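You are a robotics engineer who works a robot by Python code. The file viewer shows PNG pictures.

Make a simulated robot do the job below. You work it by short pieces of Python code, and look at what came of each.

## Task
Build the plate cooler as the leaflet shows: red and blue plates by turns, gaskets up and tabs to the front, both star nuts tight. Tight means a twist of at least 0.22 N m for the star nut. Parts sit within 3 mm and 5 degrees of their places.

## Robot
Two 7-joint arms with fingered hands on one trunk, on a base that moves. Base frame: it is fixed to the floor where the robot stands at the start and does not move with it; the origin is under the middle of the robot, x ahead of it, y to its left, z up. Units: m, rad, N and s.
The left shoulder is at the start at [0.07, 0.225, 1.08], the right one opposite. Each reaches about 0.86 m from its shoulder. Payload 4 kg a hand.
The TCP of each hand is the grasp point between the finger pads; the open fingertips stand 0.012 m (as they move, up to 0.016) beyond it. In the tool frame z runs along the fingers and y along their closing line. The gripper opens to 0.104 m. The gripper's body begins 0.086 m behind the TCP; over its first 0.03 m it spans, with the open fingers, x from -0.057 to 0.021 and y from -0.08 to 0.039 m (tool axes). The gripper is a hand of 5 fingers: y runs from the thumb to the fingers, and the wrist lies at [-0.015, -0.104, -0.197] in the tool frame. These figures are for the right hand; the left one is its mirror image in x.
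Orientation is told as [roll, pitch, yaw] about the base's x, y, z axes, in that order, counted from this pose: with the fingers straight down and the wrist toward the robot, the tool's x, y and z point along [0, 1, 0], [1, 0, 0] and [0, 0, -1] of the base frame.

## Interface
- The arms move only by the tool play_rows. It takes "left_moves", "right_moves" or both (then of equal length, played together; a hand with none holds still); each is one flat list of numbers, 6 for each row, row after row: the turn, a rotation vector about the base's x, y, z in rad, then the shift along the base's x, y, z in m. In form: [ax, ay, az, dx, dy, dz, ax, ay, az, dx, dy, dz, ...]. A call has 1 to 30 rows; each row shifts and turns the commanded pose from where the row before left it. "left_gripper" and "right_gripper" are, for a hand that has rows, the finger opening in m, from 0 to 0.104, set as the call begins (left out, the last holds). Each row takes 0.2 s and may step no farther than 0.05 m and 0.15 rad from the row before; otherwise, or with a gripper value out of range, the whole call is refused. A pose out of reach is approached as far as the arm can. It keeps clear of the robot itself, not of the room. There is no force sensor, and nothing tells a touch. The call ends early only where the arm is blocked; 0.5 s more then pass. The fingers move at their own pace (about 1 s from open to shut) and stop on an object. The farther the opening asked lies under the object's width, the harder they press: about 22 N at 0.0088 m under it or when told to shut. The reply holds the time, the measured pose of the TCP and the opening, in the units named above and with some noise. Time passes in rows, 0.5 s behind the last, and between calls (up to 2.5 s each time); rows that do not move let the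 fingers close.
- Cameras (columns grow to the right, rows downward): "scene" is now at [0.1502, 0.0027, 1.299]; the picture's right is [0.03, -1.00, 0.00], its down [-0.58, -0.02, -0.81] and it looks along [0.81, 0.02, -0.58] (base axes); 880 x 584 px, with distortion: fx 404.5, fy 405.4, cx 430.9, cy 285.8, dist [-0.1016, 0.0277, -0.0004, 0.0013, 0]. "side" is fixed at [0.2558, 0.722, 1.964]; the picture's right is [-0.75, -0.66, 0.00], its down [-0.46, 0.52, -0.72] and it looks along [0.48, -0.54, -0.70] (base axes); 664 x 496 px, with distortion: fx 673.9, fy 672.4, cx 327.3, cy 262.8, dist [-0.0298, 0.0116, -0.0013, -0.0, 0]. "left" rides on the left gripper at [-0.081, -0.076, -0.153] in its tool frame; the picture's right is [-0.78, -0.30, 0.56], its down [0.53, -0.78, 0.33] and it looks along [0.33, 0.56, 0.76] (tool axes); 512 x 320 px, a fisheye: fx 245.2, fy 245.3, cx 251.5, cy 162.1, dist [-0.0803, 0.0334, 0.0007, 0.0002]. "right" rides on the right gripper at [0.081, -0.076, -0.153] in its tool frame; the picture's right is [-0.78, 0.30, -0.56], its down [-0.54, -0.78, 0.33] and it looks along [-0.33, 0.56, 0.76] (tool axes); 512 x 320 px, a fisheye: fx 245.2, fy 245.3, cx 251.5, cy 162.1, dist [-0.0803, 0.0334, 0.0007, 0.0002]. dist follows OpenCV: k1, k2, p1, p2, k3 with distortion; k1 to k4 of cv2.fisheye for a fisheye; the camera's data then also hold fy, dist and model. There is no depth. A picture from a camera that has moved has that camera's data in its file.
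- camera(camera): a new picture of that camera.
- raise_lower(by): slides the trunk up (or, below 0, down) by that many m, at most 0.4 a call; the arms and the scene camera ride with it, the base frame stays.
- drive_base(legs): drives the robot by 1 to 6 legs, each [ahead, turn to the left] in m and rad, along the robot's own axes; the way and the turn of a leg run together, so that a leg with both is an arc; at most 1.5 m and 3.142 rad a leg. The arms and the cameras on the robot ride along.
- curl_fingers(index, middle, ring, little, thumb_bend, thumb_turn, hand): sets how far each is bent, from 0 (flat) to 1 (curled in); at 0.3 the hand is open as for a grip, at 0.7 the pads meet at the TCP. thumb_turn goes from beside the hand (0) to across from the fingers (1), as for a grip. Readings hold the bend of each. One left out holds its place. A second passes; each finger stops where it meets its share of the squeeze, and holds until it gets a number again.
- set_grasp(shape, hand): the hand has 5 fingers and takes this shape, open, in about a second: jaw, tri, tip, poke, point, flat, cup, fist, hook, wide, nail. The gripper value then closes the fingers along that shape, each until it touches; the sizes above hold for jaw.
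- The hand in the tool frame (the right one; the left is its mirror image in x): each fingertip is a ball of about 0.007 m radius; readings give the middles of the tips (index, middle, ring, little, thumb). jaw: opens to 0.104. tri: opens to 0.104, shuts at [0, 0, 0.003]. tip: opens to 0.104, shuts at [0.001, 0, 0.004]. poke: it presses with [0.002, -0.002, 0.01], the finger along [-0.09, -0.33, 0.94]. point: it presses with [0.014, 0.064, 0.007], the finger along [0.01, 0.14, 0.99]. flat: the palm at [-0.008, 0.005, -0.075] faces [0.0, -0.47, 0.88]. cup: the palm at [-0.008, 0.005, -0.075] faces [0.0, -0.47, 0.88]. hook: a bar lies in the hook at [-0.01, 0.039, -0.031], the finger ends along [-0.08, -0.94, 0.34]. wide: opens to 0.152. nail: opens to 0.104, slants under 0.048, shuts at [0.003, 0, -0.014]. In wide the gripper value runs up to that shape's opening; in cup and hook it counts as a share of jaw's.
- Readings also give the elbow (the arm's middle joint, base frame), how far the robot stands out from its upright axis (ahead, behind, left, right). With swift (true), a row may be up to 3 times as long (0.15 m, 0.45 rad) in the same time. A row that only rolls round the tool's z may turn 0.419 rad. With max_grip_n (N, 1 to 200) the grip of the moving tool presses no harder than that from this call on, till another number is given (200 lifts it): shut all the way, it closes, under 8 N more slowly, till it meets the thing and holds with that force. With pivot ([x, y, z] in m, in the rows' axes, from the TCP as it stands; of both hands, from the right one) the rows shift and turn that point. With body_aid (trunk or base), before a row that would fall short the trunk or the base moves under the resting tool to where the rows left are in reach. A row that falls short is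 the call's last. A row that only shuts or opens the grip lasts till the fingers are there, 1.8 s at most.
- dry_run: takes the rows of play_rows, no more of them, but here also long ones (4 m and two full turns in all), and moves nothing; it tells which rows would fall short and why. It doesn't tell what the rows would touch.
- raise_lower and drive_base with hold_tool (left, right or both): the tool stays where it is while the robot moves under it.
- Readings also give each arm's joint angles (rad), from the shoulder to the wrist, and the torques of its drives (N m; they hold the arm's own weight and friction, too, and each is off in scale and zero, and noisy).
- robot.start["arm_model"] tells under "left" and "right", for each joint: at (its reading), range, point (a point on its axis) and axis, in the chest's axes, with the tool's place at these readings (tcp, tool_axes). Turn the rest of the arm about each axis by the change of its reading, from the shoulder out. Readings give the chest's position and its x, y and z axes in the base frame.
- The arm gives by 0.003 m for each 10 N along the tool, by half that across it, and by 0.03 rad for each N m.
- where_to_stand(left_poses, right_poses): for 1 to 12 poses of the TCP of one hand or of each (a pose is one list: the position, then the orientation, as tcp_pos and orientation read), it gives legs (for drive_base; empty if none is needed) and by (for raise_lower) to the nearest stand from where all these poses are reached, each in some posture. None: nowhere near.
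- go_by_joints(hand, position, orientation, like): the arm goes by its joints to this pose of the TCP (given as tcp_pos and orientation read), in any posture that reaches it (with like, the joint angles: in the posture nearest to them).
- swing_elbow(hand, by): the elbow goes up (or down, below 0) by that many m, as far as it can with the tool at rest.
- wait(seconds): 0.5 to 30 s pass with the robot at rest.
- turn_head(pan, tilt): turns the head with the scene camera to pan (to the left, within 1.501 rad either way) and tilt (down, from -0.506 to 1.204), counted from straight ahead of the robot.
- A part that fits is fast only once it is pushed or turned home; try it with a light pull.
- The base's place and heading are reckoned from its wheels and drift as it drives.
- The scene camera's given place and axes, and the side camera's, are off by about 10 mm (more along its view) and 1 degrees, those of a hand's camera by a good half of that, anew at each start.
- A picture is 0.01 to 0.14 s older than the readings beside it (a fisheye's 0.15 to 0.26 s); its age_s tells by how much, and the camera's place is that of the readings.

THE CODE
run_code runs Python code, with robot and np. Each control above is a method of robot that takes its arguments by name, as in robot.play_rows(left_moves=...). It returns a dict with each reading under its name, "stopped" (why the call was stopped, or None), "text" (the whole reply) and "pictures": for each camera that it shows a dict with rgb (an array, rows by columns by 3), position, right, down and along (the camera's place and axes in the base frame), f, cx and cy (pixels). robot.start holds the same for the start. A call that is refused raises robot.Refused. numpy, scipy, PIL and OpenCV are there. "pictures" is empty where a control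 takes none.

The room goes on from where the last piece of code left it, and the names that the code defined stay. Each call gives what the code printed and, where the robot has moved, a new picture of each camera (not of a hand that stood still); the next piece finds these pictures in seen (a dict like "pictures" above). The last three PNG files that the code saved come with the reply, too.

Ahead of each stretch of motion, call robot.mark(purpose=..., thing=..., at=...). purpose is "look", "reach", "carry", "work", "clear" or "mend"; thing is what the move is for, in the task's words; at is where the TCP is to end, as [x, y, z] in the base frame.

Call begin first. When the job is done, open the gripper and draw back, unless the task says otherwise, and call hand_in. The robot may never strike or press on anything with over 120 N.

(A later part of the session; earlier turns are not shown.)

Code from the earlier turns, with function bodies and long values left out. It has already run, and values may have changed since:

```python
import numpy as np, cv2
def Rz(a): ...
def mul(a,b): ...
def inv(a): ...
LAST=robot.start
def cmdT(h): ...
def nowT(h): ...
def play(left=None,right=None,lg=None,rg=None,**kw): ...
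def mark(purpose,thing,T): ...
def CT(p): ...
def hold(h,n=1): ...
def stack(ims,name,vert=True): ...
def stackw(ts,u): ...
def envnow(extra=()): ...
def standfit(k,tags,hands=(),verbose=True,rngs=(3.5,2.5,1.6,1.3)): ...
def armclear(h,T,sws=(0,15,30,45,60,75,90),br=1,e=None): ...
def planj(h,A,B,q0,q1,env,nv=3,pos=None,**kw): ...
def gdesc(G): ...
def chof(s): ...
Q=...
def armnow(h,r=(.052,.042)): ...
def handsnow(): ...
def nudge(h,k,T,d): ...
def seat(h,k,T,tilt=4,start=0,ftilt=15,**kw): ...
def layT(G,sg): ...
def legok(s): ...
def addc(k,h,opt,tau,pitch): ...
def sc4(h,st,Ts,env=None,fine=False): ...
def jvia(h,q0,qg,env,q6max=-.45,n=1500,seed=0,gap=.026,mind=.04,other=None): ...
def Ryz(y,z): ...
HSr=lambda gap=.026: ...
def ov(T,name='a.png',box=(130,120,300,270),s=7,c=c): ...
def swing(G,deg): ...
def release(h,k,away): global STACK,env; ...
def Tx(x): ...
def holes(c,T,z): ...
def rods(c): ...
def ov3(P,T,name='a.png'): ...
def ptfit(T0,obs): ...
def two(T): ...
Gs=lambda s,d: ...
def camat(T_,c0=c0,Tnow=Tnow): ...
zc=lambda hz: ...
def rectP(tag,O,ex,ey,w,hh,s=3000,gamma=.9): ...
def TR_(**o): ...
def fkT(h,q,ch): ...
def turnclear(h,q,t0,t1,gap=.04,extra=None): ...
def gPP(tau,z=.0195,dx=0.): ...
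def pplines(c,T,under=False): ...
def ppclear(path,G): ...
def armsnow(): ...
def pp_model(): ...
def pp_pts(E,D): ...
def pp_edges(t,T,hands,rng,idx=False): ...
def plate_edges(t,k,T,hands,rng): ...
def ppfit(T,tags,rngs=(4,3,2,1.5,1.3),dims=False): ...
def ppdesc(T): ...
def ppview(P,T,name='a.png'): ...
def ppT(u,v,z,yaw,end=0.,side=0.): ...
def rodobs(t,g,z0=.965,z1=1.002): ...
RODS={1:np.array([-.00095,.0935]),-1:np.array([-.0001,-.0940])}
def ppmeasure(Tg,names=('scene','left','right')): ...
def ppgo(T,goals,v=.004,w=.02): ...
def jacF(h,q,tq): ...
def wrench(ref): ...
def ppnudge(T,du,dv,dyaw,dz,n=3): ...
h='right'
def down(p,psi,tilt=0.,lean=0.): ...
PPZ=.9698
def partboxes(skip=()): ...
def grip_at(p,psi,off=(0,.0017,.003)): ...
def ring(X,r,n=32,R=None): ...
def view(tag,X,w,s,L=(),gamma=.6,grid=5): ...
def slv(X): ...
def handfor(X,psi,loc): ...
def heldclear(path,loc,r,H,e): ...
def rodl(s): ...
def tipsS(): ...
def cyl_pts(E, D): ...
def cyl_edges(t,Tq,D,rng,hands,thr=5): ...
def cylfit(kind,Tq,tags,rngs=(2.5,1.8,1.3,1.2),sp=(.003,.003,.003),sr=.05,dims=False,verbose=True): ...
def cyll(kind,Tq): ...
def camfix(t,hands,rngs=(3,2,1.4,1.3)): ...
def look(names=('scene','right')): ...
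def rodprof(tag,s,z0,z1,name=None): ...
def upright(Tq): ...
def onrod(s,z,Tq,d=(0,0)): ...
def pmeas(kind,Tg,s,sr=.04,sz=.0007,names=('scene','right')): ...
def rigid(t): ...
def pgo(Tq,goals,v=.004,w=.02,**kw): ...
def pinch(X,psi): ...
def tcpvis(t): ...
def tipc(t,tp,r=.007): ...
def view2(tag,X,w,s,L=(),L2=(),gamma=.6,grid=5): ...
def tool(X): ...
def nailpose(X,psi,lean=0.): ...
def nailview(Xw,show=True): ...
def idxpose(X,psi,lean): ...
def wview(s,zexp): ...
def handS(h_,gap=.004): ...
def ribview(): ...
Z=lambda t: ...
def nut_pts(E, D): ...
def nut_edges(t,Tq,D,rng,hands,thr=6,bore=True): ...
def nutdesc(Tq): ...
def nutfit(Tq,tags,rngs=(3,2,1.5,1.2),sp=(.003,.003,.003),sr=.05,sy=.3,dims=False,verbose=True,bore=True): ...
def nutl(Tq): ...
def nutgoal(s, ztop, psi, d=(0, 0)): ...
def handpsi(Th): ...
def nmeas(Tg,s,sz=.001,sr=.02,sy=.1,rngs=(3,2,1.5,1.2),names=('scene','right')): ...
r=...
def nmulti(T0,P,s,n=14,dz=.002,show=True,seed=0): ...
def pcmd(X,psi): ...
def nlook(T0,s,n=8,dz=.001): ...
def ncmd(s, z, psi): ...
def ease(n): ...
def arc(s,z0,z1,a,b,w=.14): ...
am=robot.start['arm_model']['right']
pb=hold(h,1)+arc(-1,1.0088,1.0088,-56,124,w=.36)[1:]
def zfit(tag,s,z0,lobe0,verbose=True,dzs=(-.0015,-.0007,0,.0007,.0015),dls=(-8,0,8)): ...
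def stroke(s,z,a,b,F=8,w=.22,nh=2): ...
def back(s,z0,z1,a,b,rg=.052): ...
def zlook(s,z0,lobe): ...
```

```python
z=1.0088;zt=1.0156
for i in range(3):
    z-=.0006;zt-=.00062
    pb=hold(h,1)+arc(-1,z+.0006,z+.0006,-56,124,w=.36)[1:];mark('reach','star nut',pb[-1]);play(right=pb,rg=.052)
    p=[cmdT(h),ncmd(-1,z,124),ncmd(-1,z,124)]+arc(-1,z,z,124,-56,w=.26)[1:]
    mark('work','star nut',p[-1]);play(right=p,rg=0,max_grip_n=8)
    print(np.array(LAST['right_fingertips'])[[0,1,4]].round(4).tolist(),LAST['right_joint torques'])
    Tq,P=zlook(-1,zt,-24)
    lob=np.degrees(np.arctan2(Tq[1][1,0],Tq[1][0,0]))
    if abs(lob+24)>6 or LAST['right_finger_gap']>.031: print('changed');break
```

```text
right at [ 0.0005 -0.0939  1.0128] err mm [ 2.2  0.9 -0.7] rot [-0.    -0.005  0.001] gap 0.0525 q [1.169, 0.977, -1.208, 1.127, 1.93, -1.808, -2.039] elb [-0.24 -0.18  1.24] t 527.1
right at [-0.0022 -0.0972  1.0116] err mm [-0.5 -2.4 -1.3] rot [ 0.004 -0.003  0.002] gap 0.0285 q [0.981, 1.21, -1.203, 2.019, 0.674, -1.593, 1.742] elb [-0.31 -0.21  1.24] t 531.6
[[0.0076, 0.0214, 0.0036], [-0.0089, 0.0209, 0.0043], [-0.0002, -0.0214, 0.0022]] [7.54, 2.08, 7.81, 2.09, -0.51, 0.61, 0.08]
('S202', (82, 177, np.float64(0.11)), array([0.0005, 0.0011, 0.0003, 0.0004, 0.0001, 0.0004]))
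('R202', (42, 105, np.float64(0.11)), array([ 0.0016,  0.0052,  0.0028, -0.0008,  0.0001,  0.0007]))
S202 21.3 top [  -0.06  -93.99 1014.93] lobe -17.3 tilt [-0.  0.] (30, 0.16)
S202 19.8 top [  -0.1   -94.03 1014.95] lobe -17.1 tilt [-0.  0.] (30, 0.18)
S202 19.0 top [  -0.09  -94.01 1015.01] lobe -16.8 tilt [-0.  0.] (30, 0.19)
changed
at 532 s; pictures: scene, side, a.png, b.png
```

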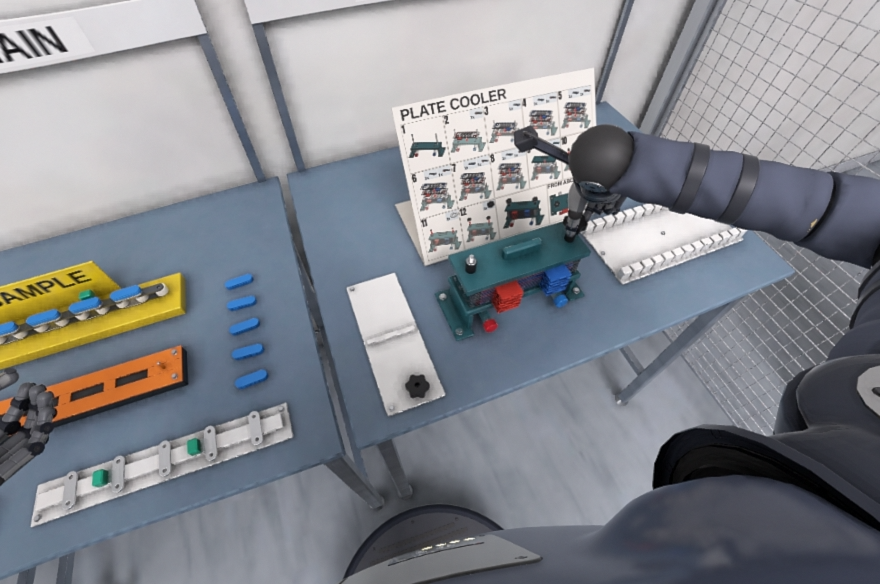

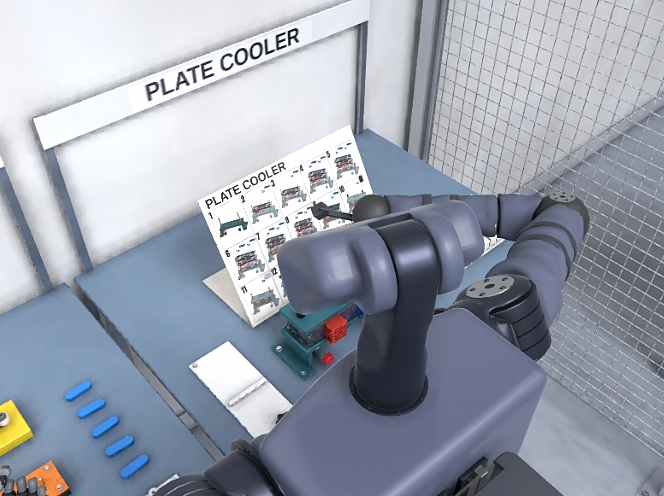

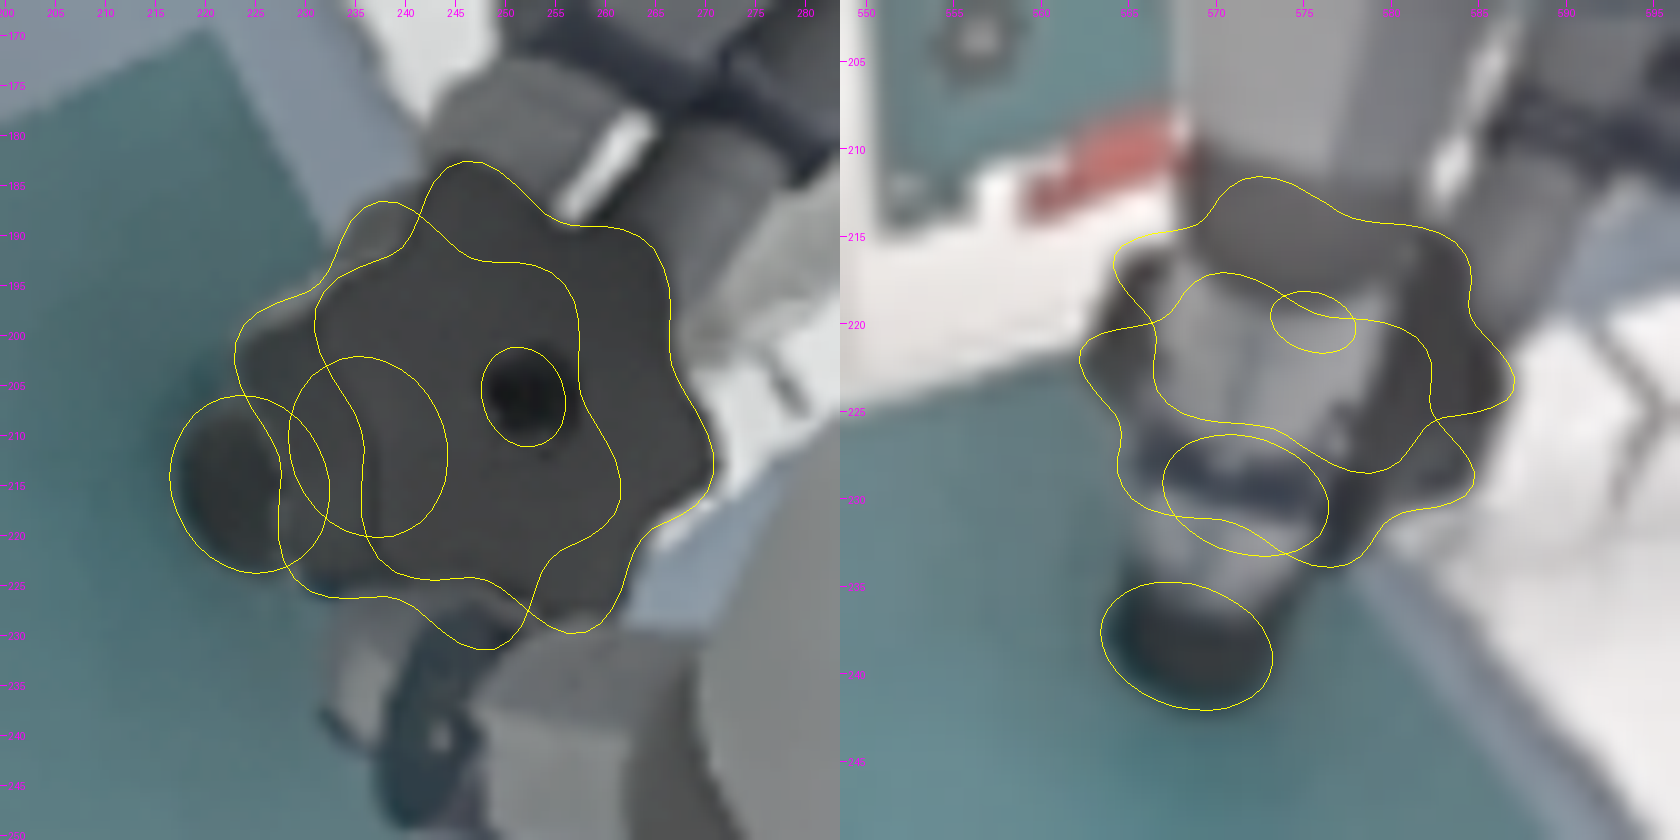

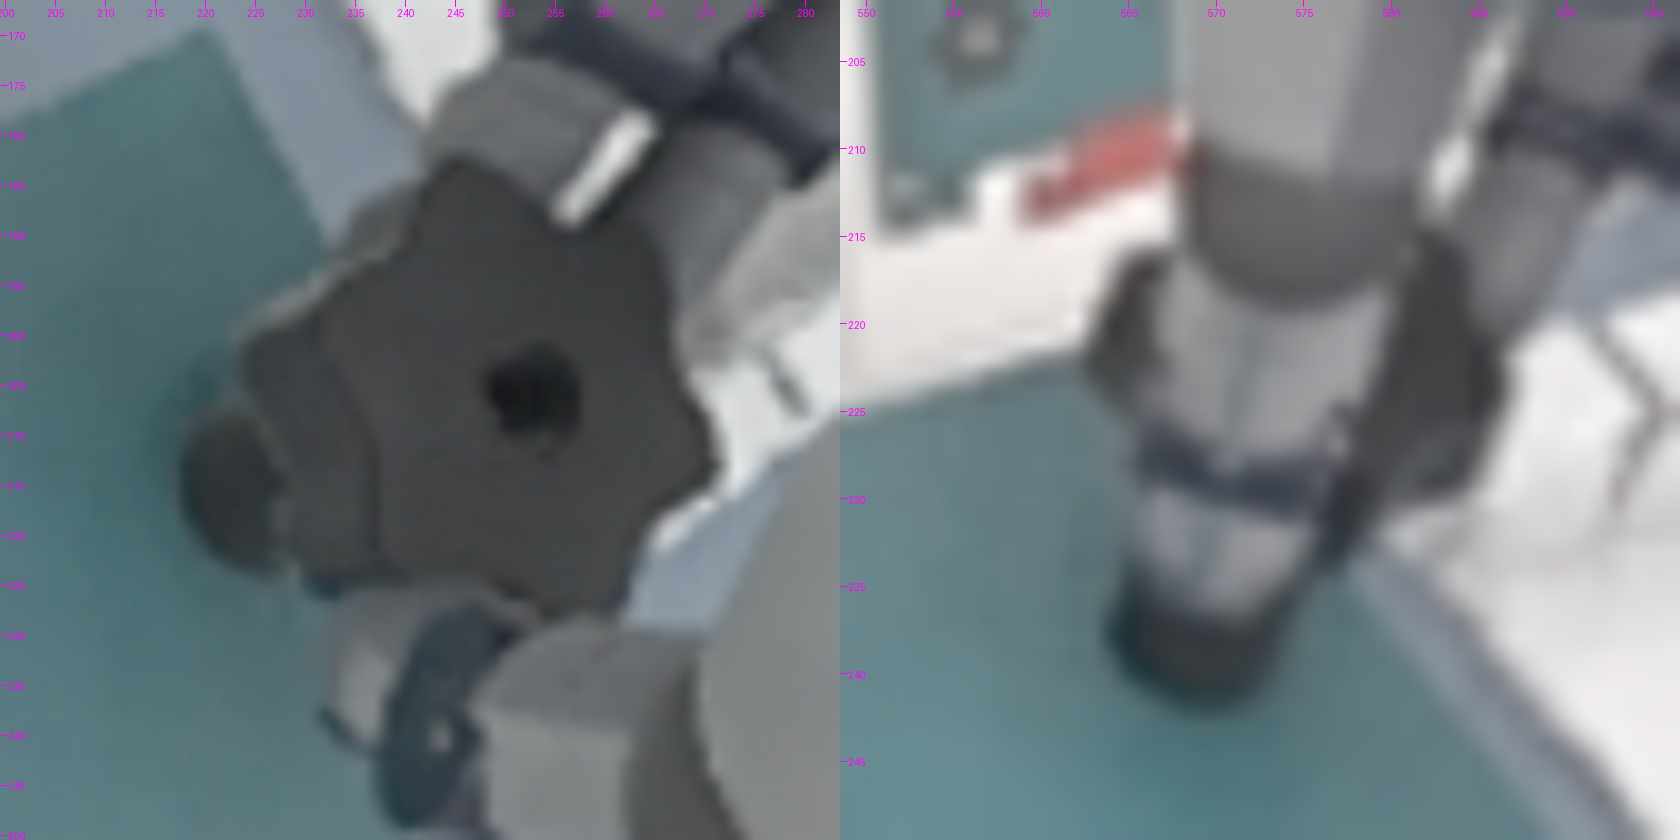

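```python
def cycle(s,z,z2,a0,a,b,zt,F=8,w=.26):
    pb=hold(h,1)+arc(s,z,z,a0,a,w=.36)[1:];mark('reach','star nut',pb[-1]);play(right=pb,rg=.052)
    p=[cmdT(h),ncmd(s,z2,a),ncmd(s,z2,a),ncmd(s,z2,a)]+arc(s,z2,z2,a,b,w=w)[1:]
    mark('work','star nut',p[-1]);play(right=p,rg=0,max_grip_n=F)
    print(np.array(LAST['right_fingertips'])[[0,1,4]].round(4).tolist(),LAST['right_joint torques'])
    T,P=zlook(s,zt,b+36)
    return T,P,np.degrees(np.arctan2(T[1][1,0],T[1][0,0]))
lob=-17.3
for i in range(2):
    zt-=.00062
    Tq,P,lob=cycle(-1,z,z-.0006,-56,min(130,lob-30+180),-56,zt);z-=.0006
    if abs(lob+21)>8 or LAST['right_finger_gap']>.031: print('changed');break
```

```text
right at [ 0.0002 -0.0926  1.0127] err mm [ 1.9  2.2 -0.2] rot [-0.003 -0.001  0.002] gap 0.0518 q [1.18, 0.949, -1.22, 1.108, 1.897, -1.859, -2.122] elb [-0.23 -0.17  1.24] t 535.5
right at [-0.0012 -0.0959  1.0114] err mm [ 0.5 -1.1 -0.9] rot [ 0.007 -0.005 -0.001] gap 0.0303 q [0.998, 1.213, -1.222, 2.021, 0.679, -1.588, 1.751] elb [-0.31 -0.21  1.24] t 540.4
[[0.0074, 0.0205, 0.0049], [-0.0087, 0.0211, 0.0038], [0.0, -0.0223, 0.0027]] [6.95, 2.19, 7.67, 2.53, -0.3, 0.43, 0.09]
('S203', (82, 178, np.float64(0.1)), array([0.0005, 0.0015, 0.0004, 0.0004, 0.    , 0.0009]))
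('R203', (42, 104, np.float64(0.13)), array([ 0.0035,  0.0068,  0.0059,  0.0005,  0.0004, -0.0009]))
S203 20.9 top [  -0.15  -94.06 1014.49] lobe -21.9 tilt [ 0. -0.] (25, 0.11)
S203 19.7 top [  -0.14  -94.06 1014.46] lobe -21.6 tilt [0. 0.] (25, 0.13)
S203 19.7 top [  -0.13  -94.04 1014.56] lobe -21.7 tilt [0. 0.] (25, 0.13)
right at [ 0.0015 -0.0925  1.0129] err mm [3.2 2.3 0.6] rot [-0.    -0.001  0.005] gap 0.0516 q [1.204, 0.962, -1.255, 1.11, 1.929, -1.838, -2.1] elb [-0.23 -0.18  1.24] t 544.2
right at [-0.0001 -0.0961  1.0113] err mm [ 1.6 -1.3 -0.4] rot [0.005 0.003 0.   ] gap 0.0292 q [0.972, 1.206, -1.197, 2.014, 0.672, -1.59, 1.742] elb [-0.31 -0.21  1.24] t 549.0
[[0.0088, 0.0202, 0.0034], [-0.0094, 0.0218, 0.0044], [-0.0001, -0.023, 0.0024]] [6.87, 2.05, 7.94, 3.32, -0.27, 0.85, 0.15]
('S204', (88, 178, np.float64(0.13)), array([-0.    ,  0.0005,  0.    , -0.0001,  0.0003,  0.0002]))
('R204', (42, 111, np.float64(0.14)), array([-0.0027, -0.0014,  0.0353, -0.0052,  0.0008, -0.0005]))
S204 23.3 top [  -0.1   -94.02 1013.28] lobe -23.2 tilt [-0.  0.] (27, 0.1)
S204 23.3 top [  -0.07  -93.99 1013.34] lobe -23.1 tilt [-0.  0.] (27, 0.1)
S204 23.3 top [  -0.08  -93.99 1013.33] lobe -23.0 tilt [-0.  0.] (27, 0.1)
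at 549 s; pictures: scene, side, a.png, b.png
```

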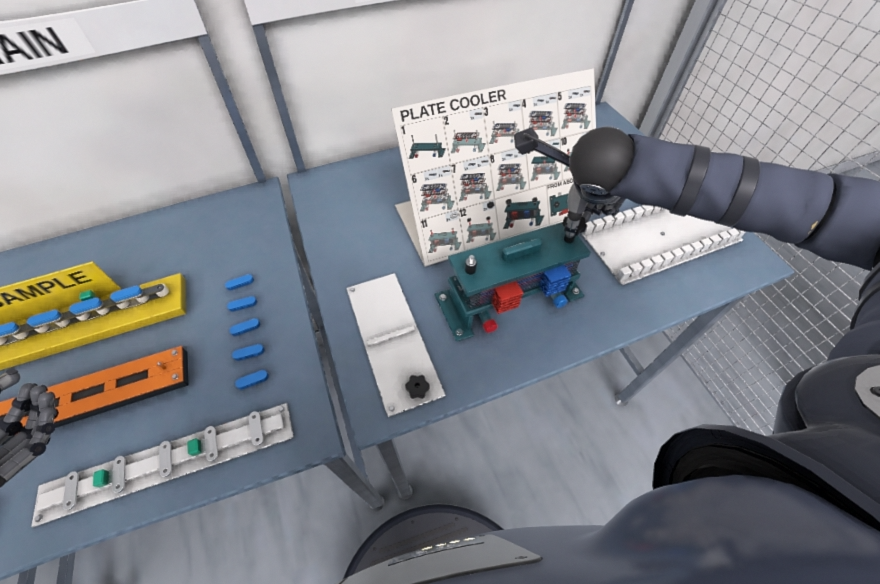

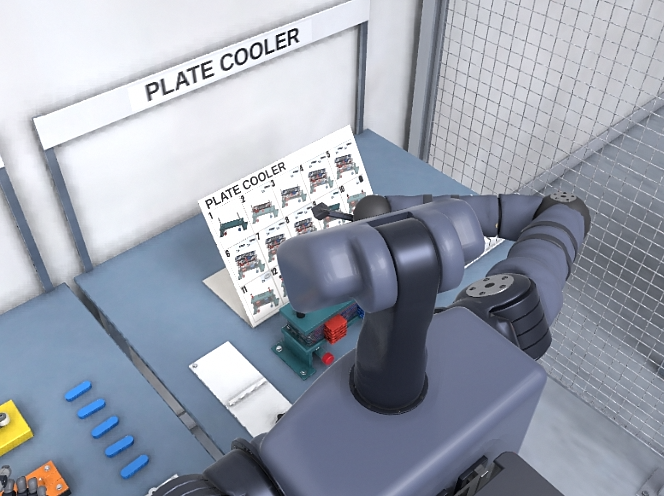

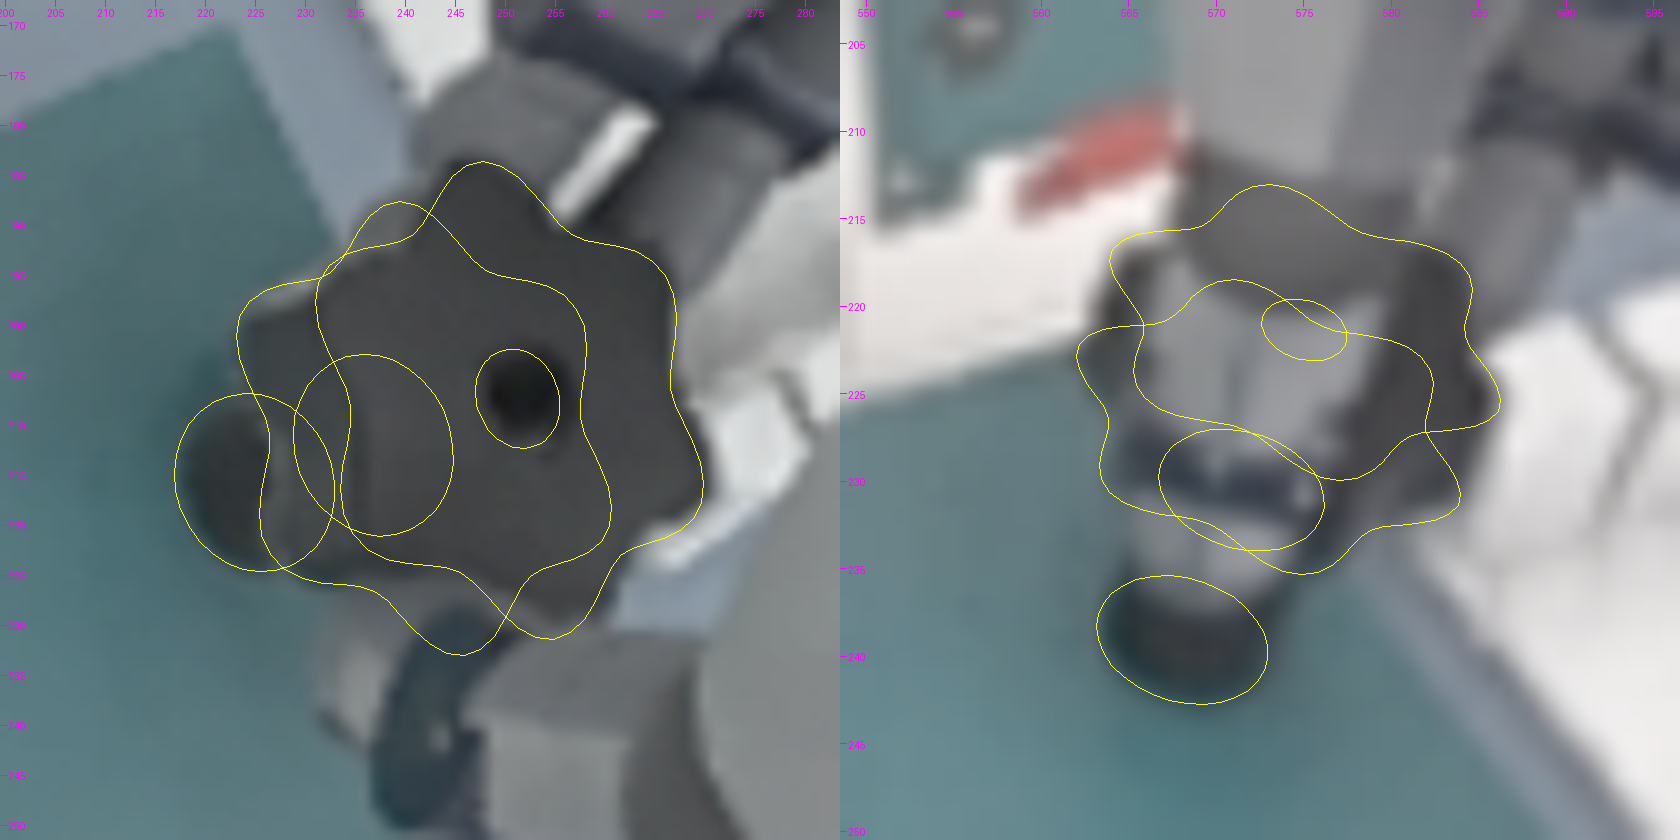

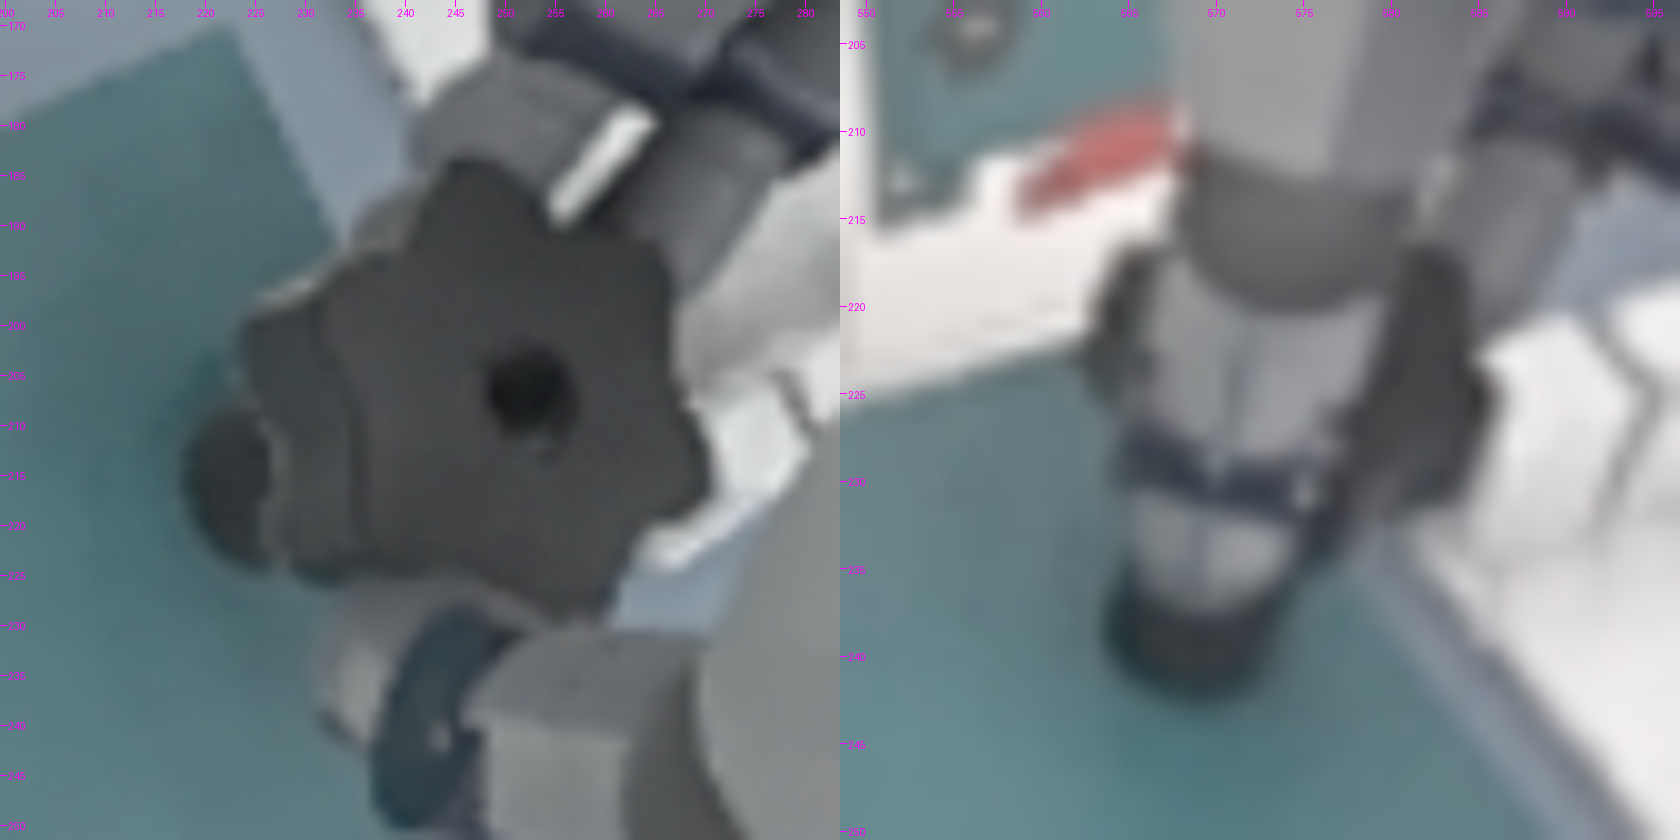

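```python
def torq(n=8):
    Q=[]
    for i in range(n):
        r=robot.camera(camera='side')
        if 'right_joint torques' not in r: print(list(r.keys()));return
        Q.append(r['right_joint torques'])
    return np.array(Q),r
Q,r=torq();print(Q,r.get('time'))
am7=np.array(am['axis'][6]);ta=np.array(am['tool_axes']);print(ta@am7, ta.T@am7, ta@(np.array(am['point'][6])-am['tcp']))
```

```text
['stopped', 'text', 'taken', 'pictures']
Traceback (most recent call last):
  File "code359", line 8, in <module>
    Q,r=torq();print(Q,r.get('time'))
    ^^^
TypeError: cannot unpack non-iterable NoneType object
at 549 s; pictures: none, as the robot has not moved
```

```python
am7=np.array(am['axis'][6]);ta=np.array(am['tool_axes']);print(ta@am7, ta.T@am7, ta@(np.array(am['point'][6])-am['tcp']))
pb=hold(h,1)+arc(-1,z,z,-56,127,w=.36)[1:];mark('reach','star nut',pb[-1]);play(right=pb,rg=.052)
z-=.0005
p=[cmdT(h)]+[ncmd(-1,z,127)]*3+arc(-1,z,z,127,7,w=.22)[1:]
mark('work','star nut',p[-1]);play(right=p,rg=0,max_grip_n=8)
print(np.array(LAST['right_fingertips'])[[0,1,4]].round(4).tolist(),LAST['right_joint torques'])
Tq,P=zlook(-1,1.013,7+34)
def hlobe(t,T0):
    T=nutfit(T0,[t],rngs=(3,2,1.5,1.2),sp=(.002,.002,.001),sr=.01,sy=.3,verbose=False);L_=mul(inv(tcpvis(t)),T)
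    a=(np.degrees(np.arctan2(T[1][1,0],T[1][0,0]))-handpsi(tcpvis(t)))%60
    print('lobe over hand yaw %.1f'%a,L_[0],nutfit.cost);return a
hlobe(P['right'],Tq)
```

```text
[0.     0.6019 0.7986] [0.0003 0.6016 0.7988] [-0.015  -0.0713 -0.1534]
right at [ 0.0011 -0.0942  1.0119] err mm [2.8 0.6 0.2] rot [-0.003 -0.002  0.001] gap 0.0515 q [1.185, 0.963, -1.239, 1.114, 1.923, -1.824, -2.086] elb [-0.23 -0.17  1.24] t 552.9
right at [ 0.0017 -0.097   1.012 ] err mm [ 3.4 -2.2  0.8] rot [-0.003  0.001  0.002] gap 0.029 q [0.965, 1.468, -1.236, 1.943, 1.126, -0.745, 0.473] elb [-0.38 -0.24  1.28] t 557.1
[[0.0085, 0.0196, 0.0043], [-0.0084, 0.0209, 0.0038], [0.0002, -0.0243, 0.0027]] [4.26, 4.88, 7.69, 2.72, 0.27, 0.43, 0.1]
('S205', (94, 183, np.float64(0.1)), array([ 0.0008,  0.0012,  0.0006, -0.    , -0.0003,  0.0009]))
('R205', (52, 136, np.float64(0.12)), array([ 0.0022,  0.004 ,  0.0273, -0.0018, -0.0015, -0.0007]))
S205 41.8 top [  -0.18  -94.59 1012.98] lobe 42.5 tilt [ 0.2 -0.3] (66, 0.19)
S205 41.8 top [  -0.2   -94.46 1013.09] lobe 42.8 tilt [ 0.2 -0.3] (66, 0.19)
S205 41.8 top [  -0.2   -94.43 1013.11] lobe 42.6 tilt [ 0.2 -0.3] (66, 0.19)
lobe over hand yaw 34.3 [ 0.0022 -0.0022 -0.0046] [(95, 0.16)]
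at 557 s; pictures: scene, right, side, a.png, b.png
```

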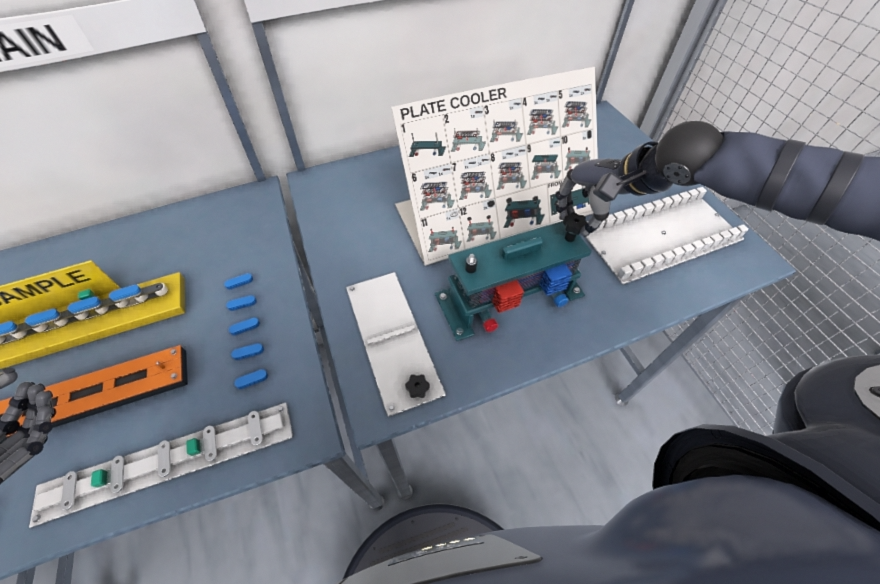

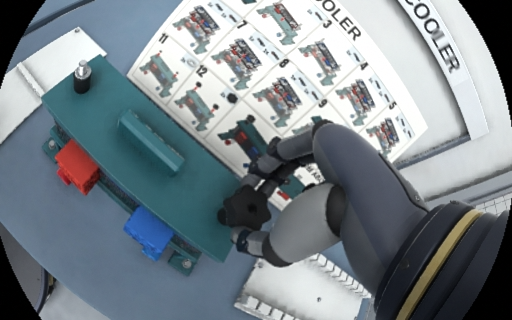

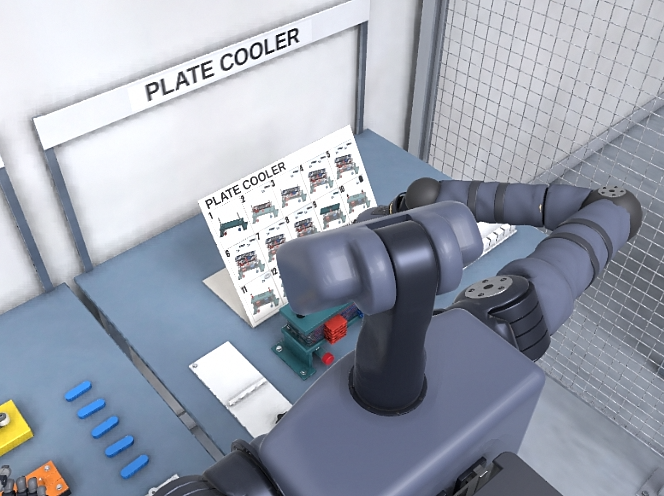

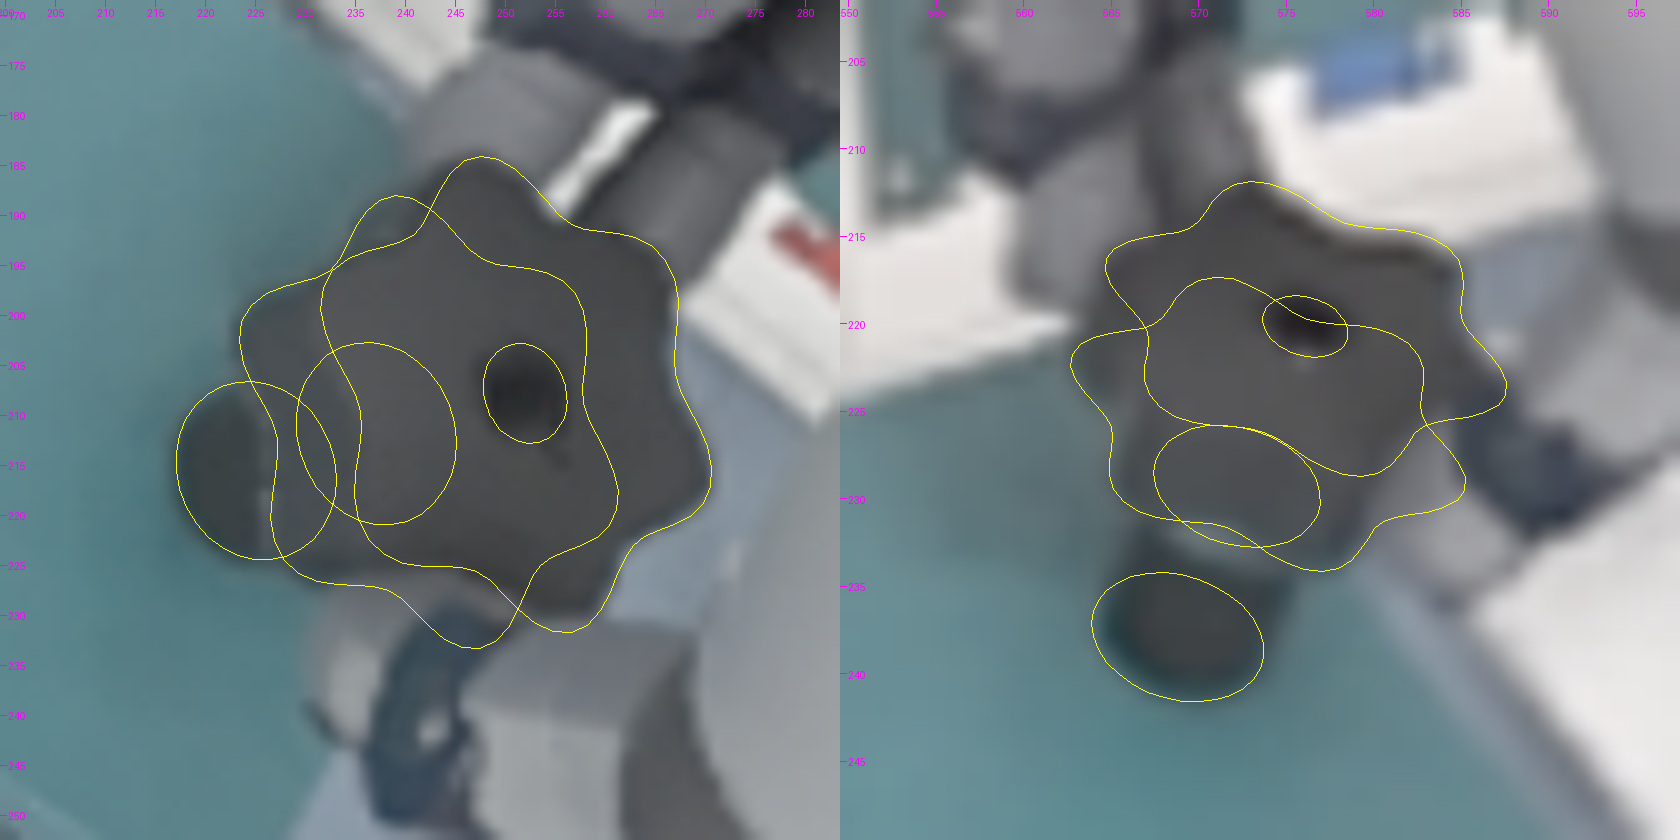

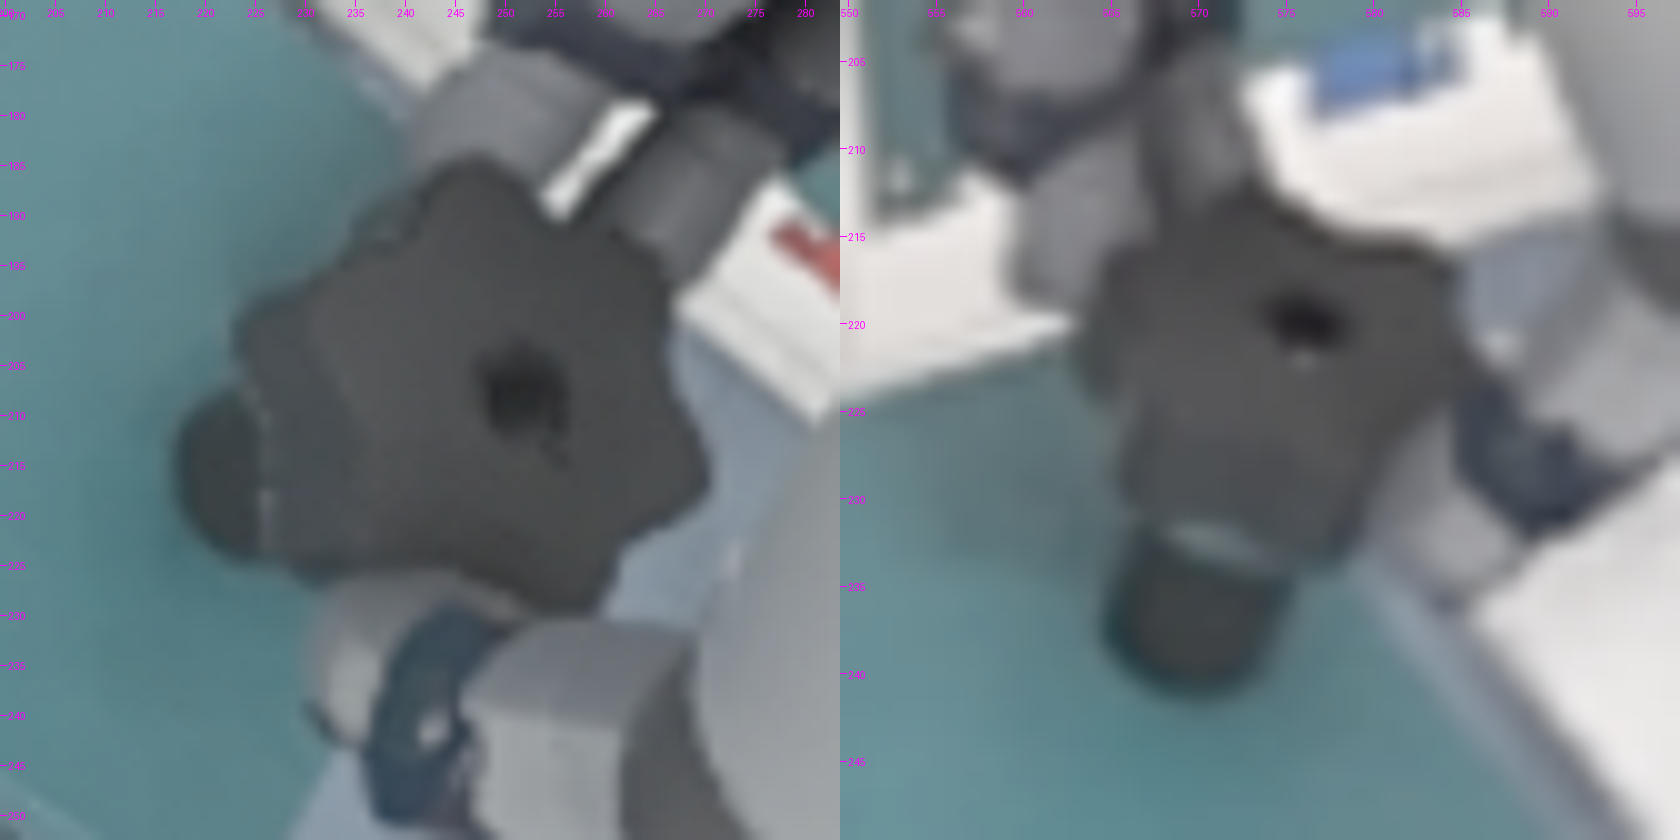

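```python
def turn(s,z,a,b,F=None,w=.2,zt=1.013):
    p=arc(s,z,z,a,b,w=w);mark('work','star nut',p[-1])
    play(right=p,**({} if F is None else dict(max_grip_n=F)))
    print(np.array(LAST['right_fingertips'])[[0,1,4]].round(4).tolist(),LAST['right_joint torques'])
    T,P=zlook(s,zt,b+36);a_=hlobe(P['right'],T);return T,P,a_
Tq,P,lo=turn(-1,z,7,-56)
```

```text
right at [ 0.0002 -0.0973  1.0111] err mm [ 1.9 -2.5 -0.1] rot [ 0.004 -0.002 -0.003] gap 0.029 q [1.016, 1.213, -1.248, 2.016, 0.679, -1.581, 1.756] elb [-0.31 -0.21  1.25] t 558.8
[[0.0085, 0.0196, 0.0043], [-0.0084, 0.0209, 0.0038], [0.0002, -0.0243, 0.0027]] [6.69, 1.85, 7.67, 2.42, -0.37, 0.69, 0.14]
('S206', (84, 178, np.float64(0.1)), array([0.0004, 0.0011, 0.0003, 0.0001, 0.0001, 0.0006]))
('R206', (42, 104, np.float64(0.14)), array([ 0.0019,  0.0027,  0.0095, -0.0018,  0.001 ,  0.0003]))
S206 21.1 top [  -0.09  -94.   1012.78] lobe -23.8 tilt [-0.  0.] (26, 0.12)
S206 21.1 top [  -0.06  -93.99 1012.86] lobe -23.9 tilt [-0.  0.] (26, 0.12)
S206 20.9 top [  -0.07  -93.99 1012.82] lobe -23.6 tilt [-0.  0.] (25, 0.11)
lobe over hand yaw 35.7 [ 0.0003 -0.0004 -0.0018] [(91, 0.22)]
at 559 s; pictures: scene, right, side, a.png, b.png
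```

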